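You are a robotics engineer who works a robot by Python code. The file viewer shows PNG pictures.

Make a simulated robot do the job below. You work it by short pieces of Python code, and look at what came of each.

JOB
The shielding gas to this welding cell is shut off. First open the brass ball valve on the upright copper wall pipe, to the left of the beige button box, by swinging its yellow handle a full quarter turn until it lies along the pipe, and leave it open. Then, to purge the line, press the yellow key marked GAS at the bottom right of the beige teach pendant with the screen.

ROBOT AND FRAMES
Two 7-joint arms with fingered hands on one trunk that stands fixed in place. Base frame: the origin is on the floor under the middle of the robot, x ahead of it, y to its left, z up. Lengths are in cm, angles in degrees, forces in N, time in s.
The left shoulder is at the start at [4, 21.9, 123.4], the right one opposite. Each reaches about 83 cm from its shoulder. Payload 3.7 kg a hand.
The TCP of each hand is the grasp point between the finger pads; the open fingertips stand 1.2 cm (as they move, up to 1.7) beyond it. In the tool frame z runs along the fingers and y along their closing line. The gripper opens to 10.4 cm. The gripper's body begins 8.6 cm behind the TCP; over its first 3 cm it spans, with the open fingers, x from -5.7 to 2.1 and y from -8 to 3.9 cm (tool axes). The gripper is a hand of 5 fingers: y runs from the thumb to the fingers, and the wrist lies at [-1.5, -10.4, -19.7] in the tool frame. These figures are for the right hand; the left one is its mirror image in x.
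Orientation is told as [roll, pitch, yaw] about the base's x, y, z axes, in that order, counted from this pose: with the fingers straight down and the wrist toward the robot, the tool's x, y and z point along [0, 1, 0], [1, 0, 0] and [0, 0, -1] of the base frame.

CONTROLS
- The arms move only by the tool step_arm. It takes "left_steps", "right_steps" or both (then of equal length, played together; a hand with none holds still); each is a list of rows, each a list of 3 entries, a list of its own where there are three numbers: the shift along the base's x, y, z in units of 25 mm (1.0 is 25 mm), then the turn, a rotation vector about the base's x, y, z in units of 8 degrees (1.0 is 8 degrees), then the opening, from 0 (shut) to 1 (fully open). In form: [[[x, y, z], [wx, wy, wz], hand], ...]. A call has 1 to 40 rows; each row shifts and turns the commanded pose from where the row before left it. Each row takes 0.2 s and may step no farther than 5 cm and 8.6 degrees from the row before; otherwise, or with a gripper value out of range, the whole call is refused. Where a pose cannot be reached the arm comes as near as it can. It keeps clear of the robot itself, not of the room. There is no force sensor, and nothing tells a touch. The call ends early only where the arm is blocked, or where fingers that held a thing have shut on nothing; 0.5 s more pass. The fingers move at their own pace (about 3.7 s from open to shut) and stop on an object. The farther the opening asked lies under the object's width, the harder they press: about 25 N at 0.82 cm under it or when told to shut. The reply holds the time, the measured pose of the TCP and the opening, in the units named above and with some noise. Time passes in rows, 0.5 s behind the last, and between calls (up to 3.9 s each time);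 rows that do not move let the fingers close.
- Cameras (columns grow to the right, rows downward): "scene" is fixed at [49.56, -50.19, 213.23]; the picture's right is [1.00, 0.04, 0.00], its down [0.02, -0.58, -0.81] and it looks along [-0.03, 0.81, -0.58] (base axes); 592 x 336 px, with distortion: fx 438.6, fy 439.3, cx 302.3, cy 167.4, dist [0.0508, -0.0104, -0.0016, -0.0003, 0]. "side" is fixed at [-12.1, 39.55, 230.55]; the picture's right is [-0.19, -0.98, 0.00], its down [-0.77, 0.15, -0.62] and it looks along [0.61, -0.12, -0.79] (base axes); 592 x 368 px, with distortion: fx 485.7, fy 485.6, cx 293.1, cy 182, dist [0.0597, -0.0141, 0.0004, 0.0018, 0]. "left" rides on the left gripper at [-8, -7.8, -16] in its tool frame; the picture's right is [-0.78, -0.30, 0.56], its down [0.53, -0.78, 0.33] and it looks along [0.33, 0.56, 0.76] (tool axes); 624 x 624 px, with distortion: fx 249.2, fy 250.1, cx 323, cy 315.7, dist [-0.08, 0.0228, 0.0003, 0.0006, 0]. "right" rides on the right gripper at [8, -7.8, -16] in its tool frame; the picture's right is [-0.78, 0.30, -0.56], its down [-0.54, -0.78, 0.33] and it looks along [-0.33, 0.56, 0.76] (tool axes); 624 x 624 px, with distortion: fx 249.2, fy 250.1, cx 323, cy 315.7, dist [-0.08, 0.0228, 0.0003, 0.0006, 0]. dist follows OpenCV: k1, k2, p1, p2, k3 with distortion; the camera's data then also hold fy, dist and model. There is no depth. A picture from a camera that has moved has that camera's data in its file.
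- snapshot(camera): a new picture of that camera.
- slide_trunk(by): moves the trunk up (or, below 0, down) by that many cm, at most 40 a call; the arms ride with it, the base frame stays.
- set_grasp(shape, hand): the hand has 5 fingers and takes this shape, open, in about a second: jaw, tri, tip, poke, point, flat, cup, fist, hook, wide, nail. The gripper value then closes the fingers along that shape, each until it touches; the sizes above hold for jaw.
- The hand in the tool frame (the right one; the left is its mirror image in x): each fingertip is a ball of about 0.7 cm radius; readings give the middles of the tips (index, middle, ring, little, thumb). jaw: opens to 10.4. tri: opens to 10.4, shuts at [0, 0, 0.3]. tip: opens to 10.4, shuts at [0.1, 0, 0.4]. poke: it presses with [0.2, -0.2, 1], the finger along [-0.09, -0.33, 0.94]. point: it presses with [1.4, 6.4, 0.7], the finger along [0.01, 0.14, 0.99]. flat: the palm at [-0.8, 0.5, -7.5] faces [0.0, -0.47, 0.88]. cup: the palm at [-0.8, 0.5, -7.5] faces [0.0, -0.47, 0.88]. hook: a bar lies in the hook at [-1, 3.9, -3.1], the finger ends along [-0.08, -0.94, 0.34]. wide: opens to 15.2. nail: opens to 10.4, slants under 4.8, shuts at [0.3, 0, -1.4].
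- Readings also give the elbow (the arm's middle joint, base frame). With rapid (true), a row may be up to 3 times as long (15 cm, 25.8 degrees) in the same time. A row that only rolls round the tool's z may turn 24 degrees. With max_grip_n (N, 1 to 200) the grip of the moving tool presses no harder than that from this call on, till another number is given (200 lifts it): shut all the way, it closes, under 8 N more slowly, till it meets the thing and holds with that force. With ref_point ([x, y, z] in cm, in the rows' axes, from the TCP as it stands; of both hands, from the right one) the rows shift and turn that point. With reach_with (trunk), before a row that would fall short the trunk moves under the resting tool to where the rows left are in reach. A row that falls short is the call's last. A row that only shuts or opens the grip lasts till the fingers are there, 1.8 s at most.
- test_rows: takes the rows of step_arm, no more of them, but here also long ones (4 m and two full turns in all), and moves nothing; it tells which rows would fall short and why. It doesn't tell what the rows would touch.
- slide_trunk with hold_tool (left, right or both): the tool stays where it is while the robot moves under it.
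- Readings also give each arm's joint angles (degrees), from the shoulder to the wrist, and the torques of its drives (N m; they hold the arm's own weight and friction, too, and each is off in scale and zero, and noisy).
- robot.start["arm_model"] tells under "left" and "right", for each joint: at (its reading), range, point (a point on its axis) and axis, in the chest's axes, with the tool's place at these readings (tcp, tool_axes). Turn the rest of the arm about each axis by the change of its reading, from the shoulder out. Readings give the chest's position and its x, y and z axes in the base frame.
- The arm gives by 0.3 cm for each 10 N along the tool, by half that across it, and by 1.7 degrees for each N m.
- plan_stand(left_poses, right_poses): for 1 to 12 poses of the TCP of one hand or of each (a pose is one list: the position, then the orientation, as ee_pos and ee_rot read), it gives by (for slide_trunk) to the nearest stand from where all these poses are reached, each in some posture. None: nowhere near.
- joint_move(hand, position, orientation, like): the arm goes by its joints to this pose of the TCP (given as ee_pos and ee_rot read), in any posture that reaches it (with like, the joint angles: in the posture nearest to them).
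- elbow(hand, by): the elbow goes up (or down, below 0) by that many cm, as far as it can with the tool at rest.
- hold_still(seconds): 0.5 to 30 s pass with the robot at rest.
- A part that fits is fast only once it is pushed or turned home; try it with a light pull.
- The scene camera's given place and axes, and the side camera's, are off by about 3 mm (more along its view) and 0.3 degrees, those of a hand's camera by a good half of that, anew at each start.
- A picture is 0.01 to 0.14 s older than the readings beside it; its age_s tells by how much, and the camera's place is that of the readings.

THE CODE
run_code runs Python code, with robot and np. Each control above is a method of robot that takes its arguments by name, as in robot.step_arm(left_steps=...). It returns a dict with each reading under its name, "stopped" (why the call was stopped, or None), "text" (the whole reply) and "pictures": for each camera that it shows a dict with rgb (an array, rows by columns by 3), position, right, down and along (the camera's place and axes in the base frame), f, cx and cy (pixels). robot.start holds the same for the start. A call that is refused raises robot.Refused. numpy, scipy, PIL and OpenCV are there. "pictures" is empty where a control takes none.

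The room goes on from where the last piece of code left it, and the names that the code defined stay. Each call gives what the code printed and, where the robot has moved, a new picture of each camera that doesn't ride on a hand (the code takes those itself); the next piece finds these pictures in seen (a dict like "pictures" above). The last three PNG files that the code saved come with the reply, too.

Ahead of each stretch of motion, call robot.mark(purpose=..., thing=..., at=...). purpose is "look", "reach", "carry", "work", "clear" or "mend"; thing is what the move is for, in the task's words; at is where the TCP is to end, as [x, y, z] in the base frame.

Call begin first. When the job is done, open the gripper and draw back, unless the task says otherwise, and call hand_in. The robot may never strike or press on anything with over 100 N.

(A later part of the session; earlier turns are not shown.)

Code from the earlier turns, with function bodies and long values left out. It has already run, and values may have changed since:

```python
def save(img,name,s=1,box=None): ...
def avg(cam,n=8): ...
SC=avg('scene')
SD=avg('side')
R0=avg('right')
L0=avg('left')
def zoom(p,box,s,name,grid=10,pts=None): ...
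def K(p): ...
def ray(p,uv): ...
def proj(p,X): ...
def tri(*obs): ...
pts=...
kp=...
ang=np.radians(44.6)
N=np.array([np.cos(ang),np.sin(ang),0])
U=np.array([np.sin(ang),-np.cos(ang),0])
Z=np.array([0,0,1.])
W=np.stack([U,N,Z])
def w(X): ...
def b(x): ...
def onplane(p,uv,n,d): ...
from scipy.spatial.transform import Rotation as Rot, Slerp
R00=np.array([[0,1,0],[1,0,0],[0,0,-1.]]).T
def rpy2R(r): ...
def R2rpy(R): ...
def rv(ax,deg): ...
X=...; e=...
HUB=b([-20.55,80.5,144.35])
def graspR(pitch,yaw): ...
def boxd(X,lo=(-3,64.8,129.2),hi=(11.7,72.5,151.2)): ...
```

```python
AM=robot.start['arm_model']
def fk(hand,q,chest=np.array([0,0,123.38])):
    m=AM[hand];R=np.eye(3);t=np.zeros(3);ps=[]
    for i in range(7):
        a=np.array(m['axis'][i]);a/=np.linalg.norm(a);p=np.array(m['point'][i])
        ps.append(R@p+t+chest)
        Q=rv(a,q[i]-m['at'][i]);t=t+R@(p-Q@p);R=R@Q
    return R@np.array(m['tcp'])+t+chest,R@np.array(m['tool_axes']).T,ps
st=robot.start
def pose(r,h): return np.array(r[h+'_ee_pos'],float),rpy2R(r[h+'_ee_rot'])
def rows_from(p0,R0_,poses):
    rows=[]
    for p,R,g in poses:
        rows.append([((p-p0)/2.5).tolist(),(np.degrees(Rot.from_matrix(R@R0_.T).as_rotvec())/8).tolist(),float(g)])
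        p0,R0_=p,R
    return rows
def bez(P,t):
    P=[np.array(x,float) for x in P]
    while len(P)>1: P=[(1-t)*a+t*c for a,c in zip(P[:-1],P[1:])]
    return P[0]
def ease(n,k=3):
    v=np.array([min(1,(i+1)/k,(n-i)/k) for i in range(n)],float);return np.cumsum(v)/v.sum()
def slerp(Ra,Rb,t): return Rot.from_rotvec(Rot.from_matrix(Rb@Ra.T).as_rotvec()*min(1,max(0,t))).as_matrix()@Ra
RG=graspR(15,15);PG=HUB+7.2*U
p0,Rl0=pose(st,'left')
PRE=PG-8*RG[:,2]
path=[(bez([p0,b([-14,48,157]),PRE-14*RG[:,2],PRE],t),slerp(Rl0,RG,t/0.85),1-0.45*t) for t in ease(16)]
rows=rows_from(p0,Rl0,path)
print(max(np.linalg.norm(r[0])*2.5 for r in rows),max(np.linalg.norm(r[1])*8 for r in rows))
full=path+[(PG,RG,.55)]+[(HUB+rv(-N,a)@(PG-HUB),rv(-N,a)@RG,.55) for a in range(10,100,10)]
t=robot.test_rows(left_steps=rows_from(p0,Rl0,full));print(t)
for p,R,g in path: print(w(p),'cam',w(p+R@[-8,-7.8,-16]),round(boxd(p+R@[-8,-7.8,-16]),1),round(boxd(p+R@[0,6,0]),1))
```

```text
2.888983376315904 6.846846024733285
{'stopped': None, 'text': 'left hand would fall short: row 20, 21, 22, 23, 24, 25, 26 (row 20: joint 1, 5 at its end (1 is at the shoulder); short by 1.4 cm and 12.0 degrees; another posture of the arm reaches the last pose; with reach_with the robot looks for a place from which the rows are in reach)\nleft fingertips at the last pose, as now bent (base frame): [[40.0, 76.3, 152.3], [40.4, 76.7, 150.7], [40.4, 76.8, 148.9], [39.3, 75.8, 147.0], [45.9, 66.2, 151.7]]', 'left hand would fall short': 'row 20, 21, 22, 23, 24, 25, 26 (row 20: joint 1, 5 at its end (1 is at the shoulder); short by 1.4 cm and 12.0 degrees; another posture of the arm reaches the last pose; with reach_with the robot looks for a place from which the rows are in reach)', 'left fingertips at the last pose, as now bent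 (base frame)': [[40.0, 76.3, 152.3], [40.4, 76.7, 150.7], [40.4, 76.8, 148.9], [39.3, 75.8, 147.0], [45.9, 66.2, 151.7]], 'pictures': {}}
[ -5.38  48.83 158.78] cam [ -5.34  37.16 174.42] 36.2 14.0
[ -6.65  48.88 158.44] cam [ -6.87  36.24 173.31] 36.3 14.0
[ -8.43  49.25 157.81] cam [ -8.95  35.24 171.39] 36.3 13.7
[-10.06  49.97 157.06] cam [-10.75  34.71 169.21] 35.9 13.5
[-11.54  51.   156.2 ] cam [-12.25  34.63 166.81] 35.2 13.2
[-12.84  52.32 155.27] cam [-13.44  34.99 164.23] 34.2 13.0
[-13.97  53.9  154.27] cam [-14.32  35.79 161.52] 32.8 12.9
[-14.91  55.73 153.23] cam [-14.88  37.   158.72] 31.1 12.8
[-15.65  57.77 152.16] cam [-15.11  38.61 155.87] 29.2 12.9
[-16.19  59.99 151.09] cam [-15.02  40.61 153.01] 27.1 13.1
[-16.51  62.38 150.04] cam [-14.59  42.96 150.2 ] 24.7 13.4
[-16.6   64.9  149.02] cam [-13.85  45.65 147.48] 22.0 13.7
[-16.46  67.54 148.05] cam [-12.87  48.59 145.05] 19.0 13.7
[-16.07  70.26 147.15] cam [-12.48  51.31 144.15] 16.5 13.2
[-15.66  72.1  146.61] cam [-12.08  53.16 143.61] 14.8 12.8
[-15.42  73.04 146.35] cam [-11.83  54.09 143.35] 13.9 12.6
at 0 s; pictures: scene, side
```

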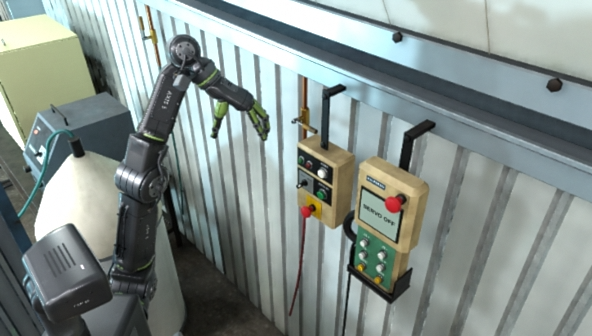

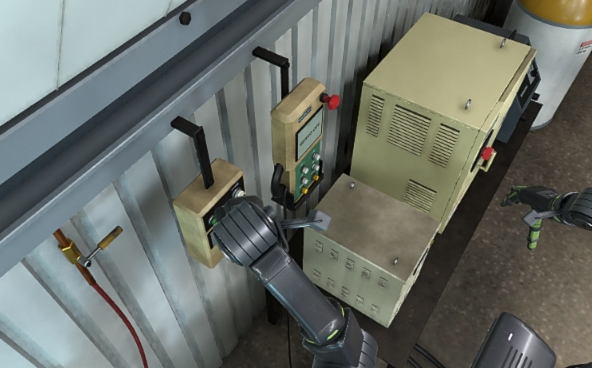

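```python
from scipy.optimize import least_squares
def ik(hand,p,R,q0,reg=0.003,marg=2):
    rg=np.array(AM[hand]['range']);lo=rg[:,0]+marg;hi=rg[:,1]-marg
    q0=np.clip(q0,lo+1e-3,hi-1e-3)
    def f(q):
        a,B,_=fk(hand,q);return np.r_[a-p,Rot.from_matrix(B@R.T).as_rotvec()*30,reg*(q-q0)]
    s=least_squares(f,q0,bounds=(lo,hi),max_nfev=40)
    return s.x,np.linalg.norm(s.fun[:6])
q=np.array(st['left_joint angles'])
for p,R,g in full:
    q,e=ik('left',p,R,q);print(q.round(0),round(e,2),w(fk('left',q)[2][3]))
rng=np.random.default_rng(0);rg=np.array(AM['left']['range'])
sol=[]
for i in range(30):
    q,e=ik('left',PG,RG,rng.uniform(rg[:,0],rg[:,1]),reg=0.001)
    if e<0.1: sol.append(q)
for q in sorted(sol,key=lambda q:(q[5]>0,q[0])):
    q1=q.copy();em=0
    for a in (20,40,60,80,95):
        q1,e=ik('left',HUB+rv(-N,a)@(PG-HUB),rv(-N,a)@RG,q1);em=max(em,e)
    print(q.round(0),w(fk('left',q)[2][3]).round(0),'->',q1.round(0),round(em,2))
```

```text
[168.   1. 105.  34.  54. 113. 142.] 0.12 [ -9.7   24.94 154.33]
[168.  -3.  96.  45.  60. 110. 136.] 0.0 [ -8.17  23.06 154.49]
[168.  -8.  90.  57.  65. 104. 128.] 0.0 [ -6.53  21.1  154.44]
[168. -11.  86.  67.  68.  99. 122.] 0.0 [ -5.42  19.78 154.29]
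[168. -13.  84.  76.  72.  93. 116.] 0.0 [ -4.66  18.88 154.13]
[168. -15.  83.  84.  77.  87. 111.] 0.0 [ -4.16  18.31 154.  ]
[168. -15.  83.  91.  83.  82. 104.] 0.0 [ -3.89  18.03 153.92]
[168. -15.  84.  98.  90.  77.  98.] 0.0 [ -3.77  18.17 153.89]
[167. -15.  86. 104. 100.  73.  90.] 0.0 [ -3.76  18.81 153.88]
[165. -13.  88. 109. 111.  70.  82.] 0.0 [ -3.76  20.08 153.83]
[163. -11.  91. 113. 124.  70.  74.] 0.0 [ -3.69  22.02 153.62]
[160.  -8.  94. 115. 137.  72.  66.] 0.0 [ -3.48  24.53 153.13]
[156.  -4.  98. 115. 150.  74.  61.] 0.0 [ -3.25  27.32 152.31]
[153.  -1. 100. 112. 153.  73.  60.] 0.0 [ -3.46  29.53 151.59]
[151.   1. 102. 109. 155.  72.  59.] 0.0 [ -3.52  30.92 151.01]
[150.   1. 103. 107. 157.  71.  59.] 0.0 [ -3.53  31.59 150.69]
[146.  10. 112.  93. 162.  64.  53.] 0.0 [ -5.48  36.07 148.64]
[161.  17. 126.  93. 162.  56.  39.] 0.01 [-12.9   33.66 151.2 ]
[168.  23. 133.  92. 162.  53.  36.] 1.2 [-17.6   33.   151.15]
[168.  23. 131.  90. 162.  51.  47.] 2.9 [-17.6   32.95 151.18]
[168.  22. 129.  88. 162.  48.  58.] 4.48 [-17.31  32.64 151.39]
[103.   4.  61.  90. 162.  41. 170.] 3.74 [  5.86  42.6  131.3 ]
[109.   2.  68.  89. 162.  37. 170.] 2.73 [  5.96  41.34 134.33]
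[115.   0.  75.  89. 162.  32. 170.] 1.95 [  5.58  39.95 137.4 ]
[122.  -0.  82.  88. 162.  27. 170.] 1.39 [  4.66  38.49 140.45]
[129.  -0.  89.  87. 162.  22. 170.] 1.09 [  3.17  37.   143.39]
[-64.  86.  96.  93.  11. -29.  68.] [-36.  40. 124.] -> [-62.  98. 102.  87.   4. -71. 155.] 0.0
[-34.  86.  68.  93.  13. -29.  64.] [-35.  41. 123.] -> [-36.  98.  71.  87.   7. -71. 159.] 0.0
[-30.  86.  65.  93.  14. -29.  63.] [-35.  41. 123.] -> [-32.  98.  68.  87.   7. -71. 160.] 0.0
[-18.  85.  53.  93.  15. -30.  61.] [-35.  41. 122.] -> [-22.  99.  56.  87.   8. -71. 162.] 0.0
[ 24.  77.  23.  93.  22. -33.  41.] [-32.  43. 118.] -> [ 76.  34.  26.  87. -30. -58.  95.] 0.0
[ 49.  52.  27.  93.  29. -46.   0.] [-20.  47. 113.] -> [ 96.  11.  53.  87. -38. -39.  60.] 0.0
[ 69.  96. -42.  93.   7. -28.  78.] [-36.  40. 125.] -> [ 78.  76. -28.  87.  -2. -72. 145.] 0.0
[ 84.  95. -54.  93.   9. -28.  74.] [-36.  40. 125.] -> [ 89.  80. -44.  87.   1. -72. 149.] 0.0
[104.  94. -73.  93.  11. -29.  70.] [-36.  40. 124.] -> [107.  82. -66.  87.   3. -71. 153.] 0.0
[ 133.    6.  100.   93.  -12.  -67. -112.] [ -0.  38. 145.] -> [153.   6. 119.  87.  30. -25. -85.] 0.0
[ 140.   94. -106.   93.   13.  -29.   65.] [-35.  41. 123.] -> [ 139.   82. -103.   87.    6.  -71.  158.] 0.0
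[   8.   82.   32.   93. -162.   31. -128.] [-34.  42. 120.] -> [  93.   10.   69.   83. -162.   22. -170.] 9.74
[  25.   76.   22.   93. -157.   33. -141.] [-32.  43. 118.] -> [  93.   10.   69.   83. -162.   22. -170.] 9.74
[  40.   64.   22.   93. -152.   40. -162.] [-26.  45. 114.] -> [  93.   10.   69.   83. -162.   22. -170.] 9.74
[  44.   59.   24.   93. -152.   42. -170.] [-24.  46. 113.] -> [  93.   10.   69.   83. -162.   22. -170.] 9.74
[  55.   45.   31.   93. -152.   50.  170.] [-16.  48. 113.] -> [ 168.   18.  137.   87. -142.   36.   63.] 3.4
[  55.   45.   31.   93. -152.   50.  170.] [-16.  48. 113.] -> [ 168.   18.  137.   87. -142.   36.   63.] 3.4
[  74.   26.   45.   93. -159.   61.  141.] [ -5.  48. 117.] -> [ 168.   18.  137.   87. -142.   36.   63.] 3.4
[  79.   21.   50.   93. -162.   64.  133.] [ -2.  48. 119.] -> [ 168.   18.  137.   87. -142.   36.   63.] 3.4
[146.  10. 112.  93. 162.  64.  52.] [ -5.  36. 149.] -> [132.  -0.  93.  86. 162.  19. 170.] 4.48
[146.  10. 112.  93. 162.  64.  52.] [ -5.  36. 149.] -> [132.  -0.  93.  86. 162.  19. 170.] 4.48
[168.  23. 132.  93. 153.  53.  23.] [-18.  33. 151.] -> [132.  -0.  93.  86. 162.  19. 170.] 4.48
[168.  23. 132.  93. 153.  53.  23.] [-18.  33. 151.] -> [132.  -0.  93.  86. 162.  19. 170.] 4.48
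at 0 s; pictures: none, as the robot has not moved
```

```python
OBS={'box':((-3,61,129.2),(11.7,72.5,151.2)),'brk':((3,67.5,150),(5.7,75,168)),'beam':((-200,74,164.5),(200,90,260)),'wall':((-200,87,0),(200,95,300)),
'pend':((19,58.8,127),(37.5,68,162)),'estop':((32,56.5,155),(36.6,61,160)),'pbrk':((28,65,160),(32,75,169))}
def hand_pts(hand,p,R):
    s=-1 if hand=='left' else 1
    L=[(0,0,1),(2.4,7.4,1),(-5.8,7.4,0),(0,-6.8,1),(2.4,5,-8),(-5.8,5,-8),(0,-8,-10),(10,-9,-16),(8,-7.8,-14)]
    return [p+R@np.array([s*x,y,z]) for x,y,z in L]
def clear(hand,q):
    p,R,ps=fk(hand,q)
    P=[(x,0) for x in hand_pts(hand,p,R)]+[(ps[5],6),(ps[3],6),((ps[3]+ps[5])/2,5)]
    return min((boxd(x,*o)-r,k) for x,r in P for k,o in OBS.items())
qs=np.array(st['left_joint angles'])
for back in (8,14,20):
  for like in ([49,52,27,93,29,-46,0],[69,96,-42,93,7,-28,78],[60,65,5,93,20,-40,30],[133,6,100,93,-12,-67,-112],[168,23,132,93,-27,-53,-157],[90,15,60,93,15,-65,-60]):
    q1,e=ik('left',PG-back*RG[:,2],RG,np.array(like,float))
    tr=[qs+(q1-qs)*t for t in np.linspace(0,1,21)]
    ps=np.array([fk('left',q)[0] for q in tr])
    d=ps[-1]-ps[0];d/=np.linalg.norm(d)
    dev=np.linalg.norm(np.cross(ps-ps[0],d),axis=1).max()
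    print(back,q1.round(0),round(e,2),'clear',min(clear('left',q) for q in tr),'dev %.1f len %.0f'%(dev,np.linalg.norm(np.diff(ps,axis=0),axis=1).sum()),w(ps[10]).round(0))
```

```text
8 [ 46.  54.  35. 107.  30. -60.   3.] 0.0 clear (np.float64(0.0), 'box') dev 37.9 len 132 [-52.  70. 136.]
8 [ 72. 109. -43. 107.  14. -33.  80.] 0.0 clear (np.float64(1.96119354984896), 'box') dev 60.9 len 198 [-65.  35. 149.]
8 [ 38.  60.  35. 107.  31. -56.  12.] 0.0 clear (np.float64(0.0), 'box') dev 41.2 len 142 [-54.  68. 133.]
8 [ 140.   -0.   94.  107.  -19.  -75. -110.] 0.0 clear (np.float64(0.0), 'beam') dev 19.1 len 59 [-27.  76. 160.]
8 [ 168.    8.  117.  107.  -29.  -62. -141.] 0.0 clear (np.float64(0.0), 'beam') dev 18.6 len 56 [-28.  75. 160.]
8 [ 91.  14.  56. 107.   8. -81. -55.] 0.0 clear (np.float64(0.5291924534863597), 'wall') dev 20.6 len 77 [-35.  78. 152.]
14 [ 47.  56.  39. 115.  32. -71.   5.] 0.0 clear (np.float64(0.0), 'box') dev 35.8 len 139 [-54.  68. 134.]
14 [ 73. 119. -41. 116.  22. -34.  80.] 0.0 clear (np.float64(1.850101116252577), 'box') dev 63.2 len 209 [-67.  29. 144.]
14 [ 42.  60.  40. 115.  34. -68.   9.] 0.0 clear (np.float64(0.0), 'box') dev 37.5 len 145 [-55.  67. 132.]
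14 [ 145.   -4.   89.  115.  -26.  -80. -109.] 0.0 clear (np.float64(0.6340982773795076), 'beam') dev 20.2 len 61 [-30.  73. 162.]
14 [ 168.   -1.  107.  115.  -34.  -68. -131.] 0.0 clear (np.float64(2.0790454082765413), 'beam') dev 19.7 len 57 [-30.  72. 162.]
14 [ 95.  15.  52. 115.   5. -92. -52.] 0.0 clear (np.float64(1.4015217783861544), 'box') dev 21.1 len 83 [-38.  75. 153.]
20 [ 50.  60.  42. 122.  36. -81.   8.] 0.0 clear (np.float64(0.0), 'box') dev 32.2 len 148 [-57.  66. 133.]
20 [ 74. 129. -38. 122.  31. -33.  80.] 0.0 clear (np.float64(1.723401681886201), 'box') dev 64.1 len 219 [-69.  24. 139.]
20 [ 48.  62.  43. 122.  37. -80.   9.] 0.0 clear (np.float64(0.0), 'box') dev 32.6 len 150 [-57.  65. 132.]
20 [ 150.   -8.   83.  122.  -34.  -84. -107.] 0.0 clear (np.float64(3.3275288279566664), 'beam') dev 21.5 len 64 [-33.  69. 164.]
20 [ 168.   -8.   97.  122.  -40.  -73. -122.] 0.0 clear (np.float64(3.810351693458263), 'beam') dev 21.0 len 60 [-33.  68. 164.]
20 [ 100.   17.   47.  122.    2. -103.  -49.] 0.0 clear (np.float64(1.6263477153138475), 'box') dev 21.4 len 89 [-42.  72. 155.]
at 0 s; pictures: none, as the robot has not moved
```

```python
def plan_valve(pitch,yaw,r=7.2,amax=96):
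    RG=graspR(pitch,yaw);PG=HUB+r*U;PRE=PG-8*RG[:,2]
    path=[(bez([p0,b([-14,50,157]),PRE-12*RG[:,2],PRE],t),slerp(Rl0,RG,t/0.85),1-0.45*t) for t in ease(14)]
    full=path+[(PG-4*RG[:,2],RG,.55),(PG,RG,.55)]+[(HUB+rv(-N,a)@(PG-HUB),rv(-N,a)@RG,.55) for a in np.linspace(8,amax,12)]
    pe,Re,_=full[-1]
    full+=[(pe-d*N,Re,.55) for d in (4,8,12)]
    return full
for pitch in (25,30,35,40,45):
    for yaw in (12,18,25):
        full=plan_valve(pitch,yaw)
        t=robot.test_rows(left_steps=rows_from(p0,Rl0,full))
        print(pitch,yaw,t['text'].split('\n')[0][:200])
```

```text
25 12 every row is in reach
25 18 left hand would fall short: row 23, 24, 25, 26, 27, 28 (row 23: joint 5 at its end (1 is at the shoulder); short by 1.0 cm and 8.0 degrees; another posture of the arm reaches the last pose; with reach
25 25 left hand would fall short: row 23, 24, 25, 26, 27, 28 (row 23: joint 1, 5 at its end (1 is at the shoulder); short by 0.8 cm and 7.0 degrees; another posture of the arm reaches the last pose; with re
30 12 every row is in reach
30 18 every row is in reach
30 25 left hand would fall short: row 25, 26, 27, 28 (row 25: joint 5 at its end (1 is at the shoulder); short by 0.7 cm and 6.0 degrees; another posture of the arm reaches the last pose; with reach_with th
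35 12 every row is in reach
35 18 every row is in reach
35 25 left hand would fall short: row 27, 28 (row 27: joint 5 at its end (1 is at the shoulder); short by 0.8 cm and 8.0 degrees; another posture of the arm reaches the last pose; with reach_with the robot 
40 12 every row is in reach
40 18 every row is in reach
40 25 every row is in reach
45 12 every row is in reach
45 18 every row is in reach
45 25 every row is in reach
at 0 s; pictures: scene, side
```

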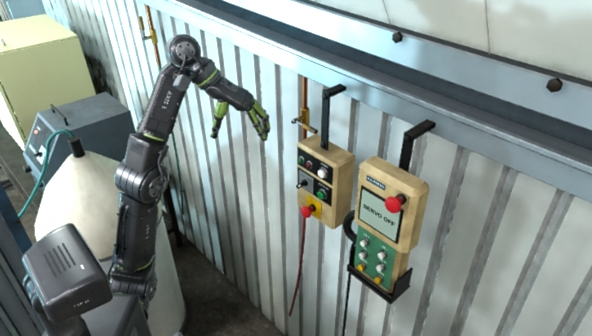

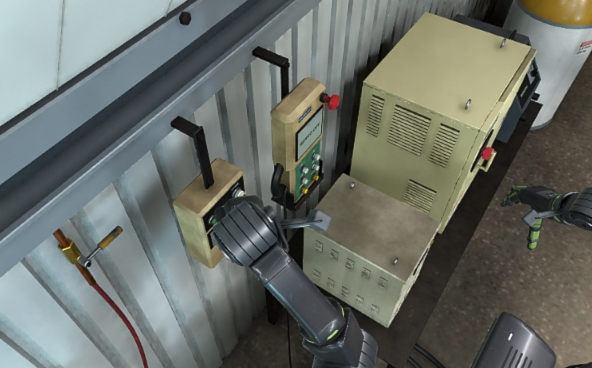

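```python
RG=graspR(30,13);PG=HUB+7.2*U;PRE=PG-6*RG[:,2]
path=[(bez([p0,b([-14,51,157.5]),PRE-12*RG[:,2],PRE],t),slerp(Rl0,RG,t/0.85),1-0.55*t) for t in ease(14)]
full=path+[(PG-3*RG[:,2],RG,.45),(PG,RG,.45)]+[(HUB+rv(-N,a)@(PG-HUB),rv(-N,a)@RG,.45) for a in np.linspace(8,96,12)]
t=robot.test_rows(left_steps=rows_from(p0,Rl0,full));print(t['text'])
print(min((boxd(x,*o),k) for p,R,g in full for x in hand_pts('left',p,R) for k,o in OBS.items() if k!='wall'))
print(min(boxd(p+R@[-8,-7.8,-16]) for p,R,g in full))
def show(r,h='left'):
    print(r['stopped'],r['time_s'],'pos',r[h+'_ee_pos'],'wall',w(r[h+'_ee_pos']),'rot',r[h+'_ee_rot'],'w',r[h+'_width'])
    print(' q',r[h+'_joint angles'],'tau',r[h+'_joint torques'],'elbow',w(r[h+'_elbow']),'chest',r['chest position']);print(' tips',r[h+'_fingertips'])
if t['text'].startswith('every'):
    robot.mark(purpose='reach',thing='yellow handle of the brass ball valve',at=PG.tolist())
    r=robot.step_arm(left_steps=rows_from(p0,Rl0,path));show(r);print(PRE,R2rpy(RG))
    cmdL=(PRE.copy(),RG.copy())
    L1=avg('left',4);save(L1['rgb'],'a.png',2)
```

```text
every row is in reach
left fingertips at the last pose, as now bent (base frame): [[40.9, 77.4, 151.7], [41.5, 77.5, 150.1], [41.6, 77.5, 148.3], [40.3, 76.6, 146.4], [43.9, 66.1, 152.2]]
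(np.float64(4.229459527298235), 'box')
6.964265905767
None 4.0 pos [43.24, 63.56, 147.49] wall [-14.9   75.42 147.49] rot [-13.1, -59.8, 44.7] w 4.66
 q [124.6, 1.3, 72.9, 96.0, 148.0, 70.7, 104.4] tau [12.02, -4.59, -6.16, -3.54, 0.95, -0.27, 0.02] elbow [  3.3   38.58 141.86] chest [0.16, 0.04, 123.38]
 tips [[-0.67, 3.05, 0.45], [1.13, 3.05, 0.37], [2.71, 3.15, 0.03], [4.19, 3.36, -1.25], [-0.06, -3.13, 0.22]]
[ 43.39  63.43 147.27] [-13.  -60.   44.6]
at 4 s; pictures: scene, side, a.png
```

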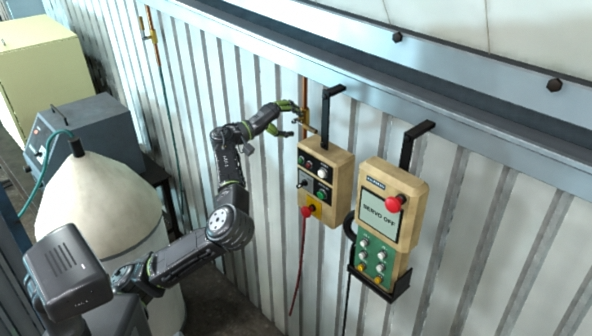

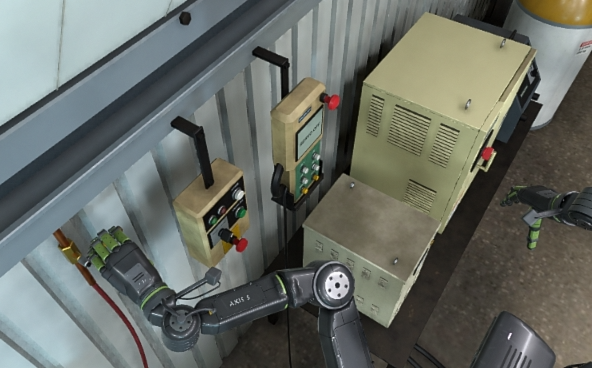

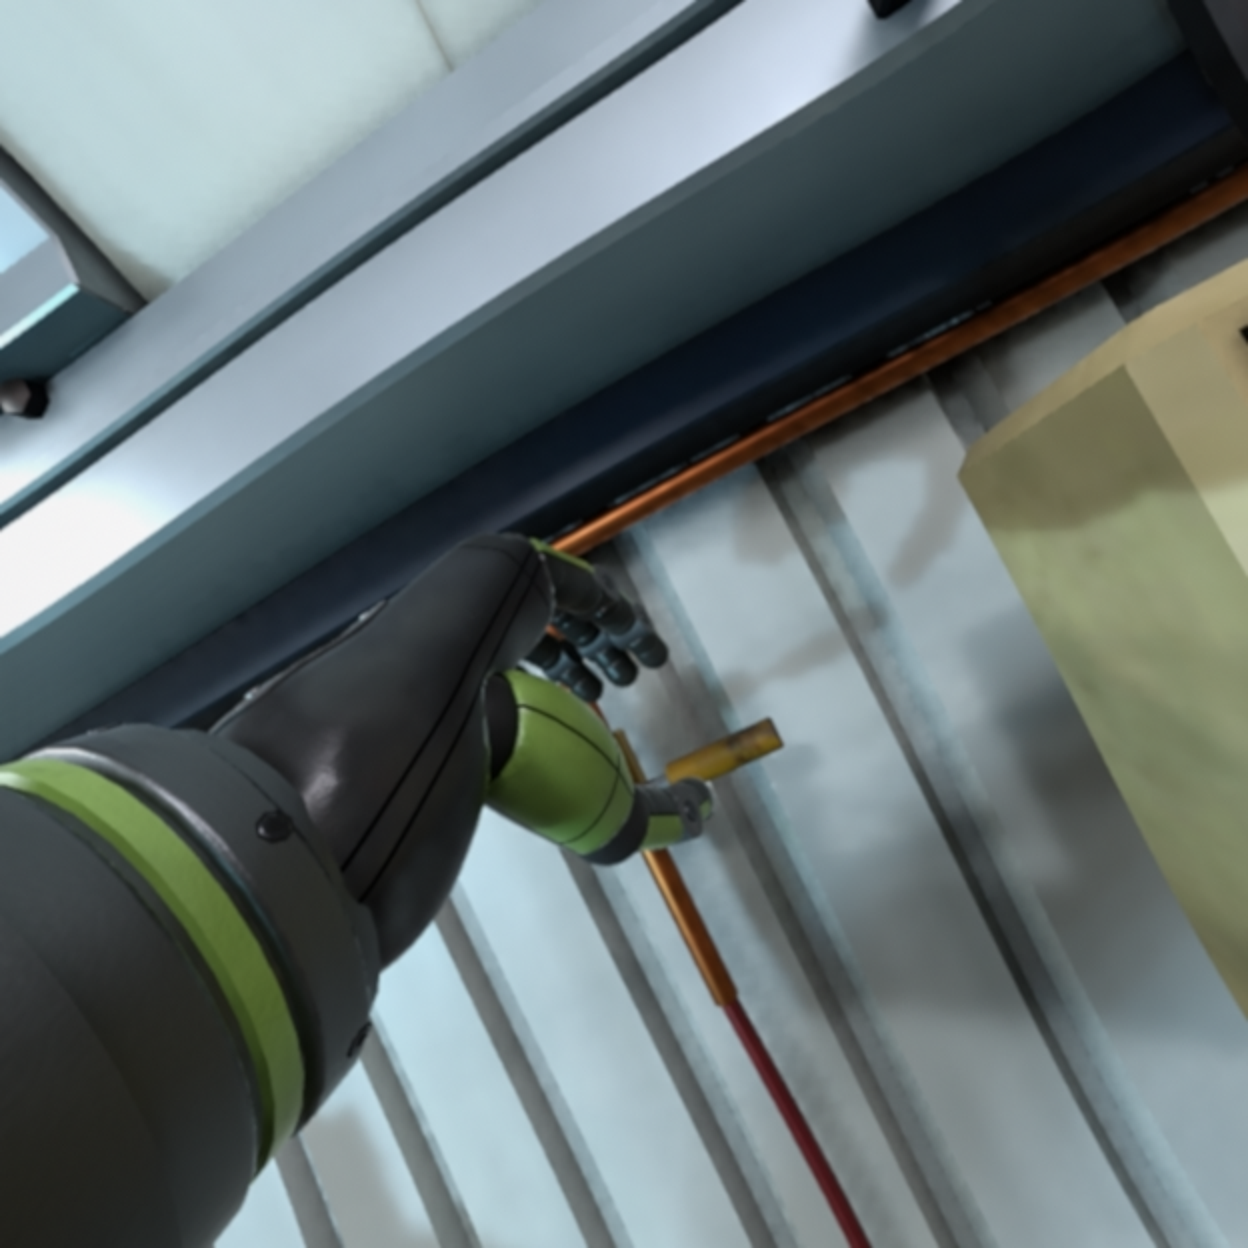

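```python
pp=[b([-11.2,80.43,144.6]),b([-16.64,80.46,144.3]),HUB,b([-20.6,84.65,147.3])]
pl,Rl=pose(r,'left')
pp+=[pl+Rl@t for t in r['left_fingertips']]
zoom(L1,(280,300,410,430),8,'a.png',pts=proj(L1,np.array(pp)))
print(proj(L1,np.array(pp)))
for k,c in {'tip':(387.5,365.3),'sleeve0':(337,389.5)}.items():
    X,e=tri((SC,pts[k][0]),(SD,pts[k][1]),(L1,c),(L1,c),(L1,c));print(k,w(X),e)
X,e=tri((SD,(92.5,283)),(L1,(363.5,499.5)));print('pipe end',w(X),e)
X,e=tri((SD,(173,201)),(SC,(315.5,134)),(L1,(484,222)));print('box',w(X),e)
zoom(seen['side'],(45,200,175,320),8,'b.png',pts=proj(SD,np.array(pp)))
zoom(seen['scene'],(240,80,340,160),10,'c.png',pts=proj(SC,np.array(pp)))
```

```text
[[384.68 364.03]
 [334.81 389.94]
 [300.05 404.61]
 [297.9  369.29]
 [326.66 328.23]
 [309.87 338.75]
 [293.62 345.83]
 [271.   348.59]
 [344.49 401.78]]
tip [-11.09  80.48 144.43] [0.21, 0.12, 0.09, 0.09, 0.09]
sleeve0 [-16.51  80.49 144.26] [0.19, 0.14, 0.08, 0.08, 0.08]
pipe end [-20.56  84.95 130.03] [0.12, 0.12]
box [ -2.46  71.78 151.14] [0.32, 0.16, 0.28]
at 4 s; pictures: a.png, b.png, c.png
```

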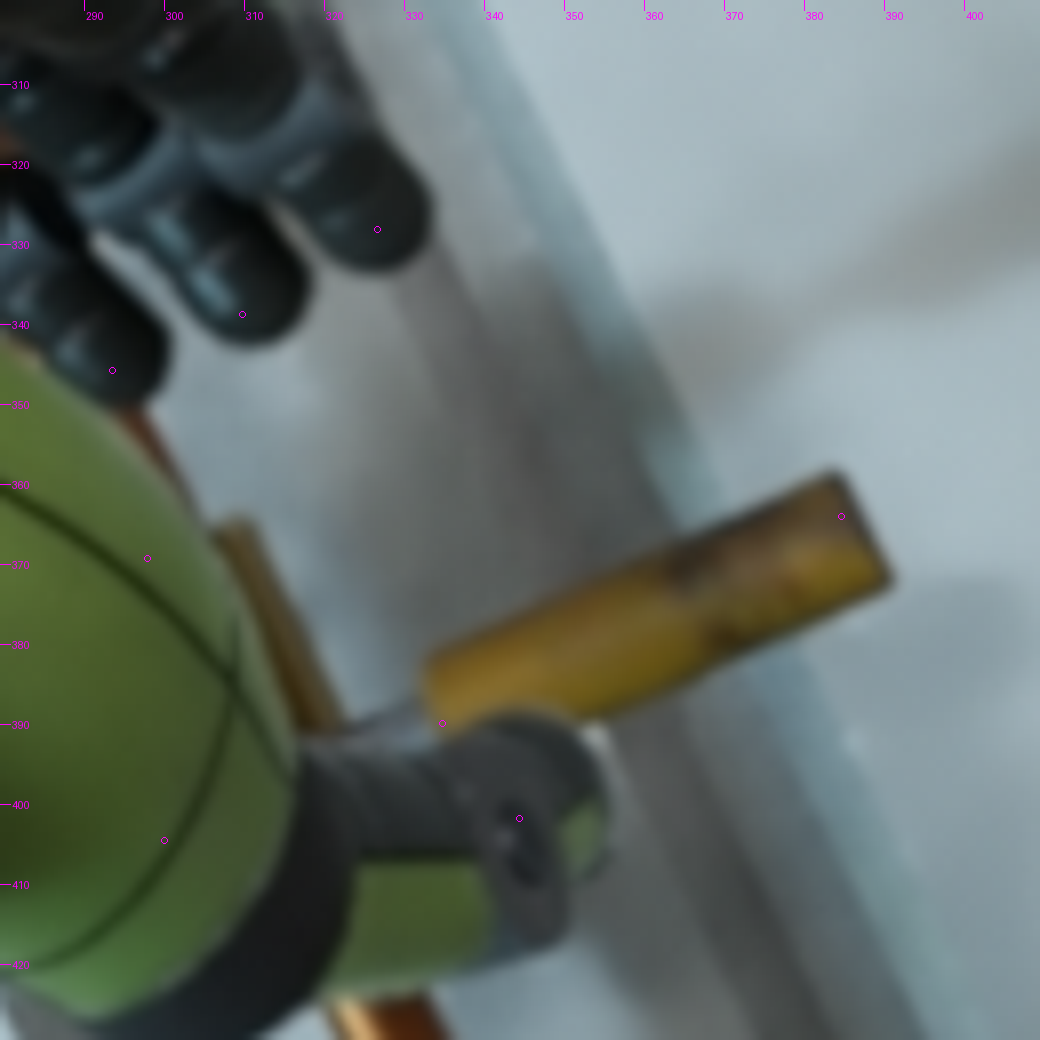

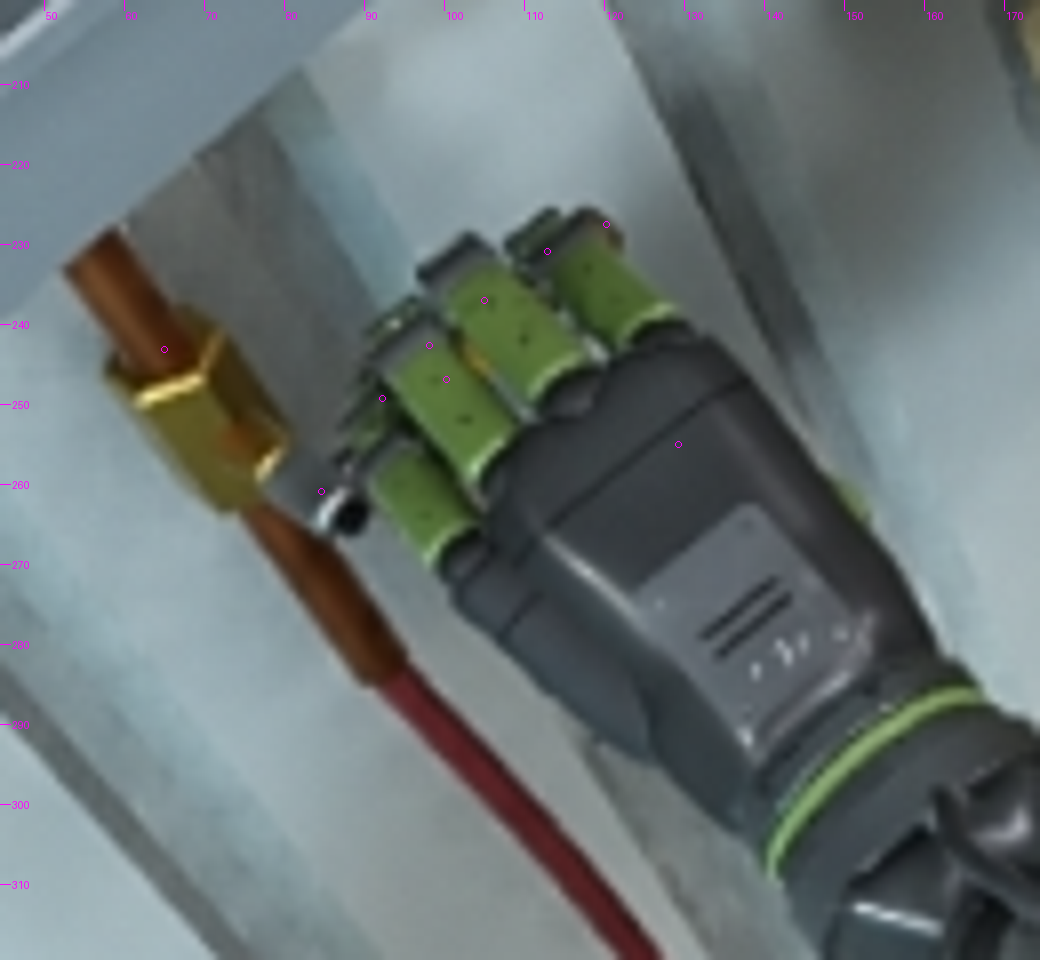

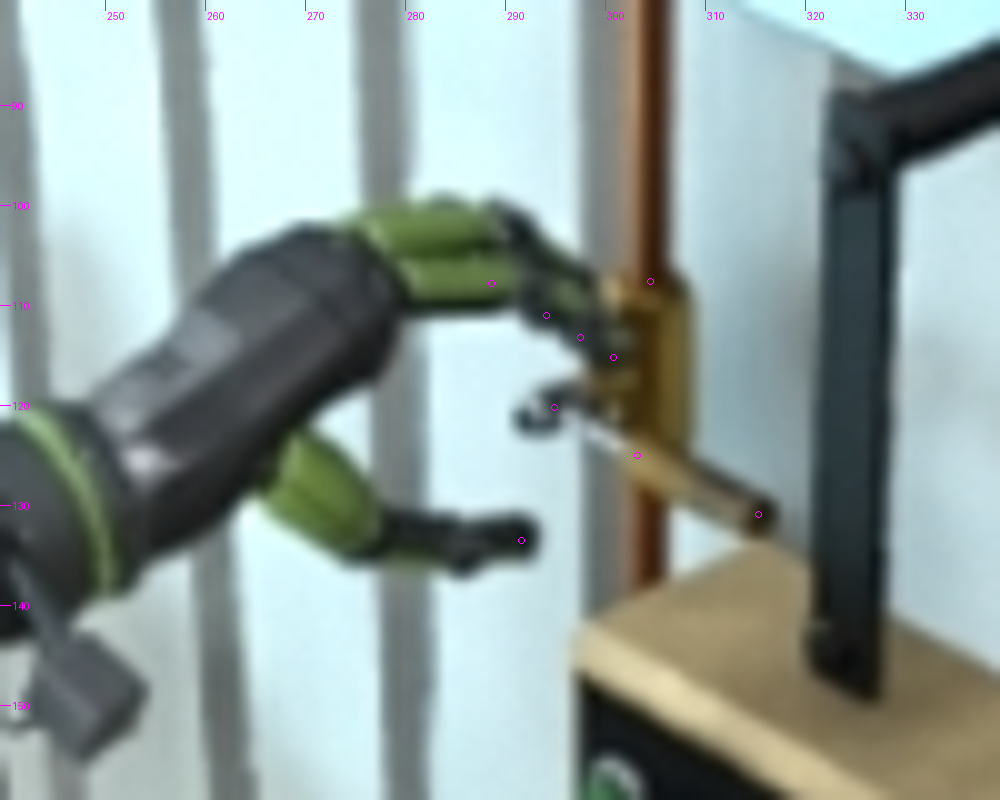

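```python
HUB=b([-20.45,80.5,144.3])
PG=HUB+7.2*U+0.5*RG[:,2]
def goL(path,**k):
    global cmdL
    r=robot.step_arm(left_steps=rows_from(*cmdL,path),**k);cmdL=(path[-1][0].copy(),path[-1][1].copy());show(r);print(' cmd',w(cmdL[0]),R2rpy(cmdL[1]));return r
path=[(PRE+(PG-PRE)*t,RG,.45-.12*t) for t in ease(5,2)]+[(PG,RG,0)]
robot.mark(purpose='reach',thing='yellow handle of the brass ball valve',at=PG.tolist())
r=goL(path)
L2=avg('left',4);zoom(L2,(240,260,440,460),5,'a.png')
zoom(avg('scene',4),(240,80,340,160),10,'b.png')
zoom(avg('side',4),(45,200,175,320),8,'c.png')
sw=[(HUB+rv(-N,a)@(PG-HUB),rv(-N,a)@RG,0) for a in 96*ease(20)]
print(robot.test_rows(left_steps=rows_from(*cmdL,sw))['text'])
```

```text
None 7.2 pos [48.26, 66.12, 144.19] wall [-13.19  80.79 144.19] rot [-12.6, -60.0, 44.0] w 0.77
 q [119.5, 4.7, 77.9, 88.6, 154.5, 64.1, 102.6] tau [12.98, -3.45, -6.74, -2.59, 1.07, -0.31, 0.19] elbow [  2.95  40.64 139.24] chest [0.2, 0.06, 123.38]
 tips [[-0.1, 0.92, 0.37], [0.99, 0.88, 0.27], [2.7, 0.8, 0.14], [4.35, 0.64, -1.22], [-0.03, -1.47, 0.26]]
 cmd [-13.14  80.92 144.06] [-13.  -60.   44.6]
every row is in reach
left fingertips at the last pose, as now bent (base frame): [[42.9, 72.7, 151.8], [43.1, 72.7, 150.7], [43.5, 72.5, 149.1], [42.8, 71.9, 147.2], [43.3, 70.4, 151.9]]
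at 7 s; pictures: scene, side, a.png, b.png, c.png
```

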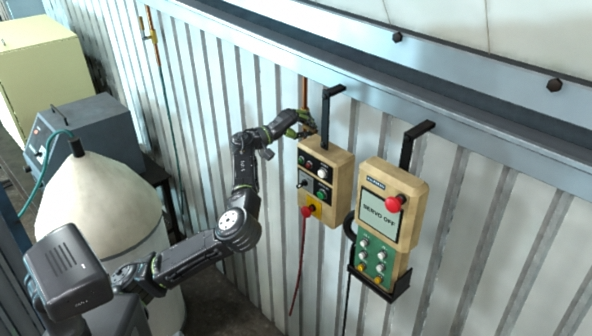

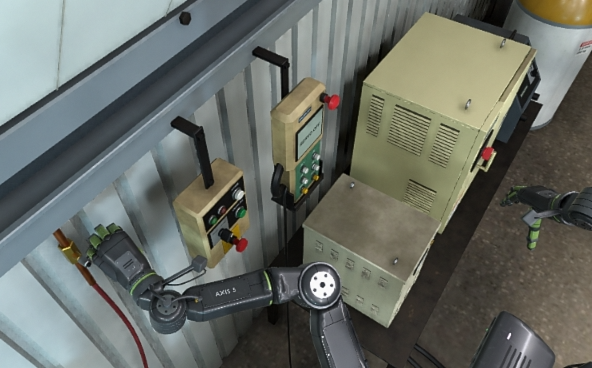

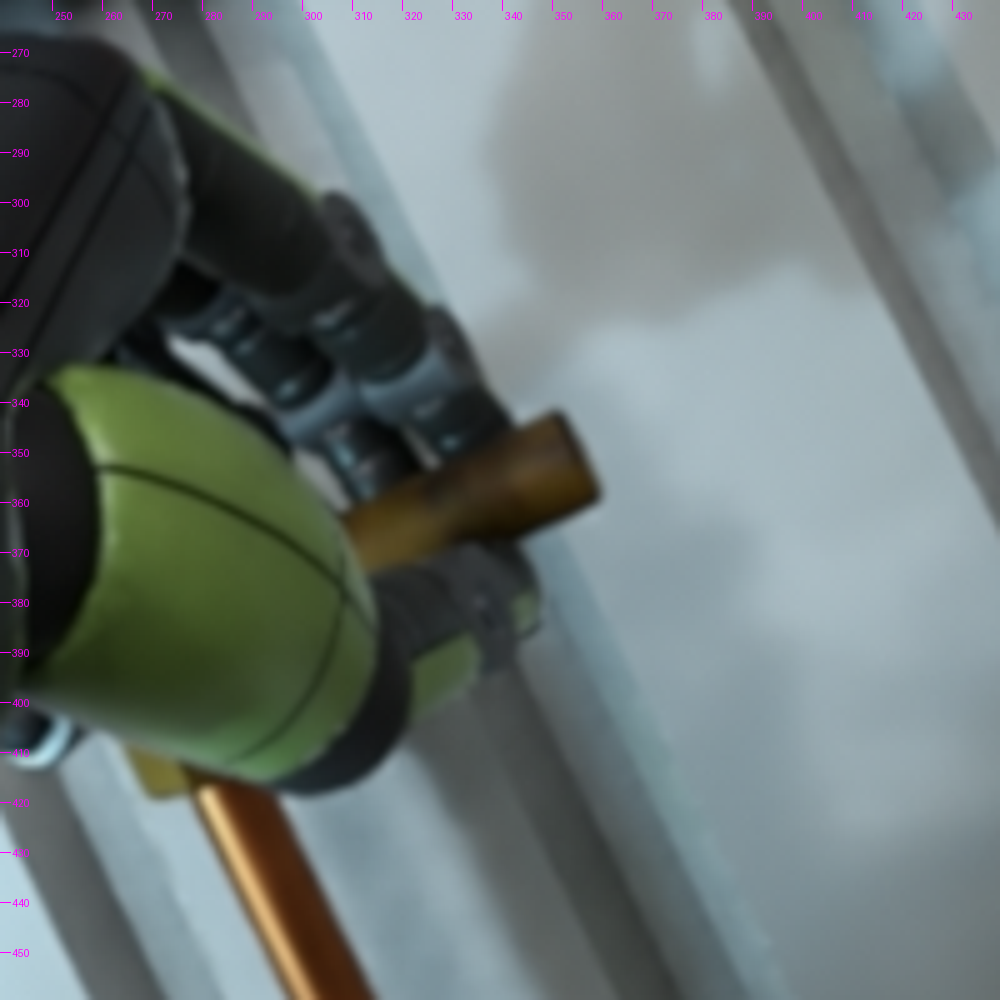

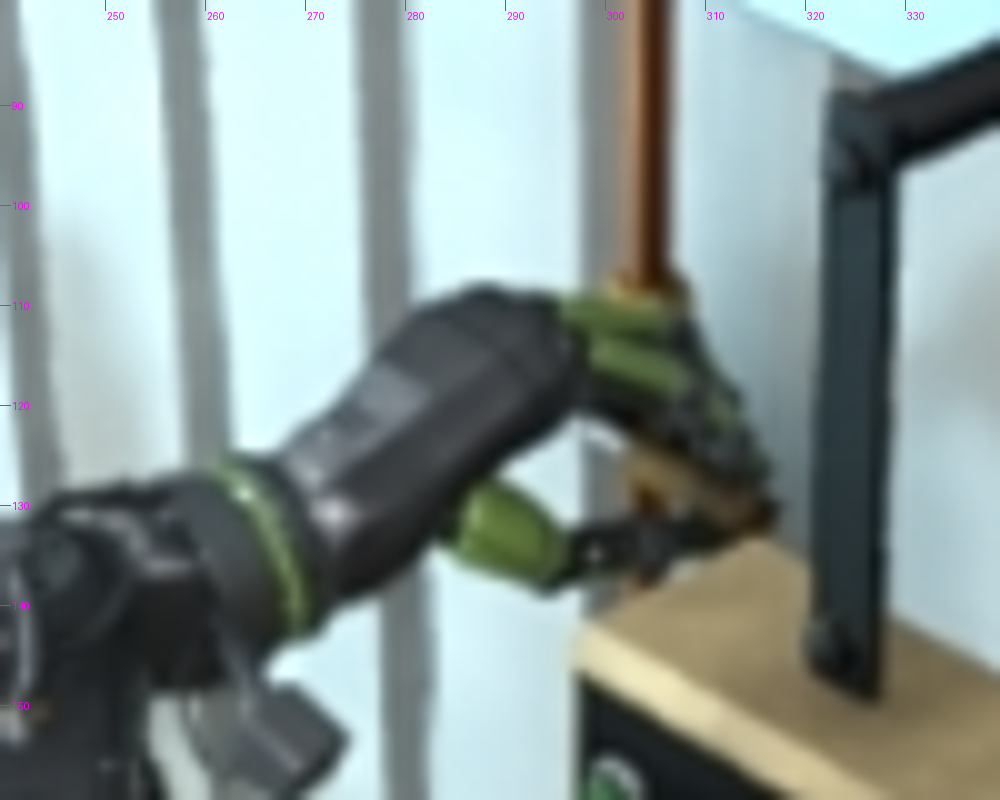

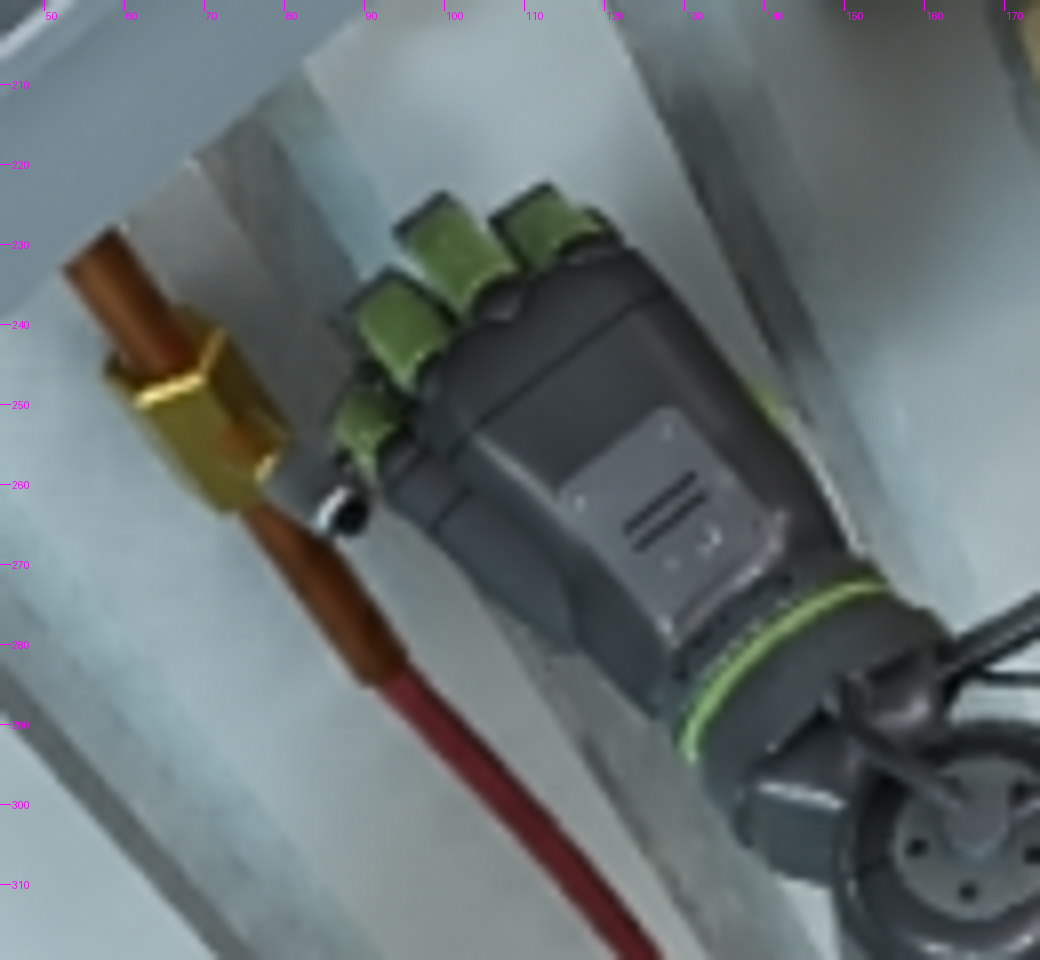

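```python
def arc(a,g=0): return (HUB+rv(-N,a)@(PG-HUB),rv(-N,a)@RG,g)
robot.mark(purpose='work',thing='yellow handle of the brass ball valve',at=arc(90)[0].tolist())
r=goL([arc(a) for a in 20*ease(6,2)])
def look_valve(a):
    global L2,S2,D2
    pp=np.array([HUB+rv(-N,a)@U*x for x in (0,3.9,9.35)])
    L2=avg('left',4);zoom(L2,(240,260,440,460),5,'a.png',pts=proj(L2,pp))
    S2=avg('scene',4);zoom(S2,(240,70,340,150),10,'b.png',pts=proj(SC,pp))
    D2=avg('side',4);zoom(D2,(35,190,165,310),8,'c.png',pts=proj(SD,pp))
look_valve(20)
```

```text
None 8.8 pos [47.88, 66.66, 146.51] wall [-13.84  80.9  146.51] rot [-48.5, -54.4, 75.0] w 0.57
 q [125.2, 4.1, 83.3, 88.1, 154.8, 58.0, 114.7] tau [13.73, -7.0, -6.12, -4.47, 1.28, 0.71, 0.35] elbow [  1.93  39.41 141.8 ] chest [0.19, 0.12, 123.38]
 tips [[-0.88, 0.8, 0.43], [1.09, 0.84, 0.37], [2.68, 0.79, -0.01], [4.18, 0.56, -1.21], [-0.18, -1.57, 0.27]]
 cmd [-13.5   80.92 146.57] [-49.05 -54.47  75.24]
at 9 s; pictures: scene, side, a.png, b.png, c.png
```

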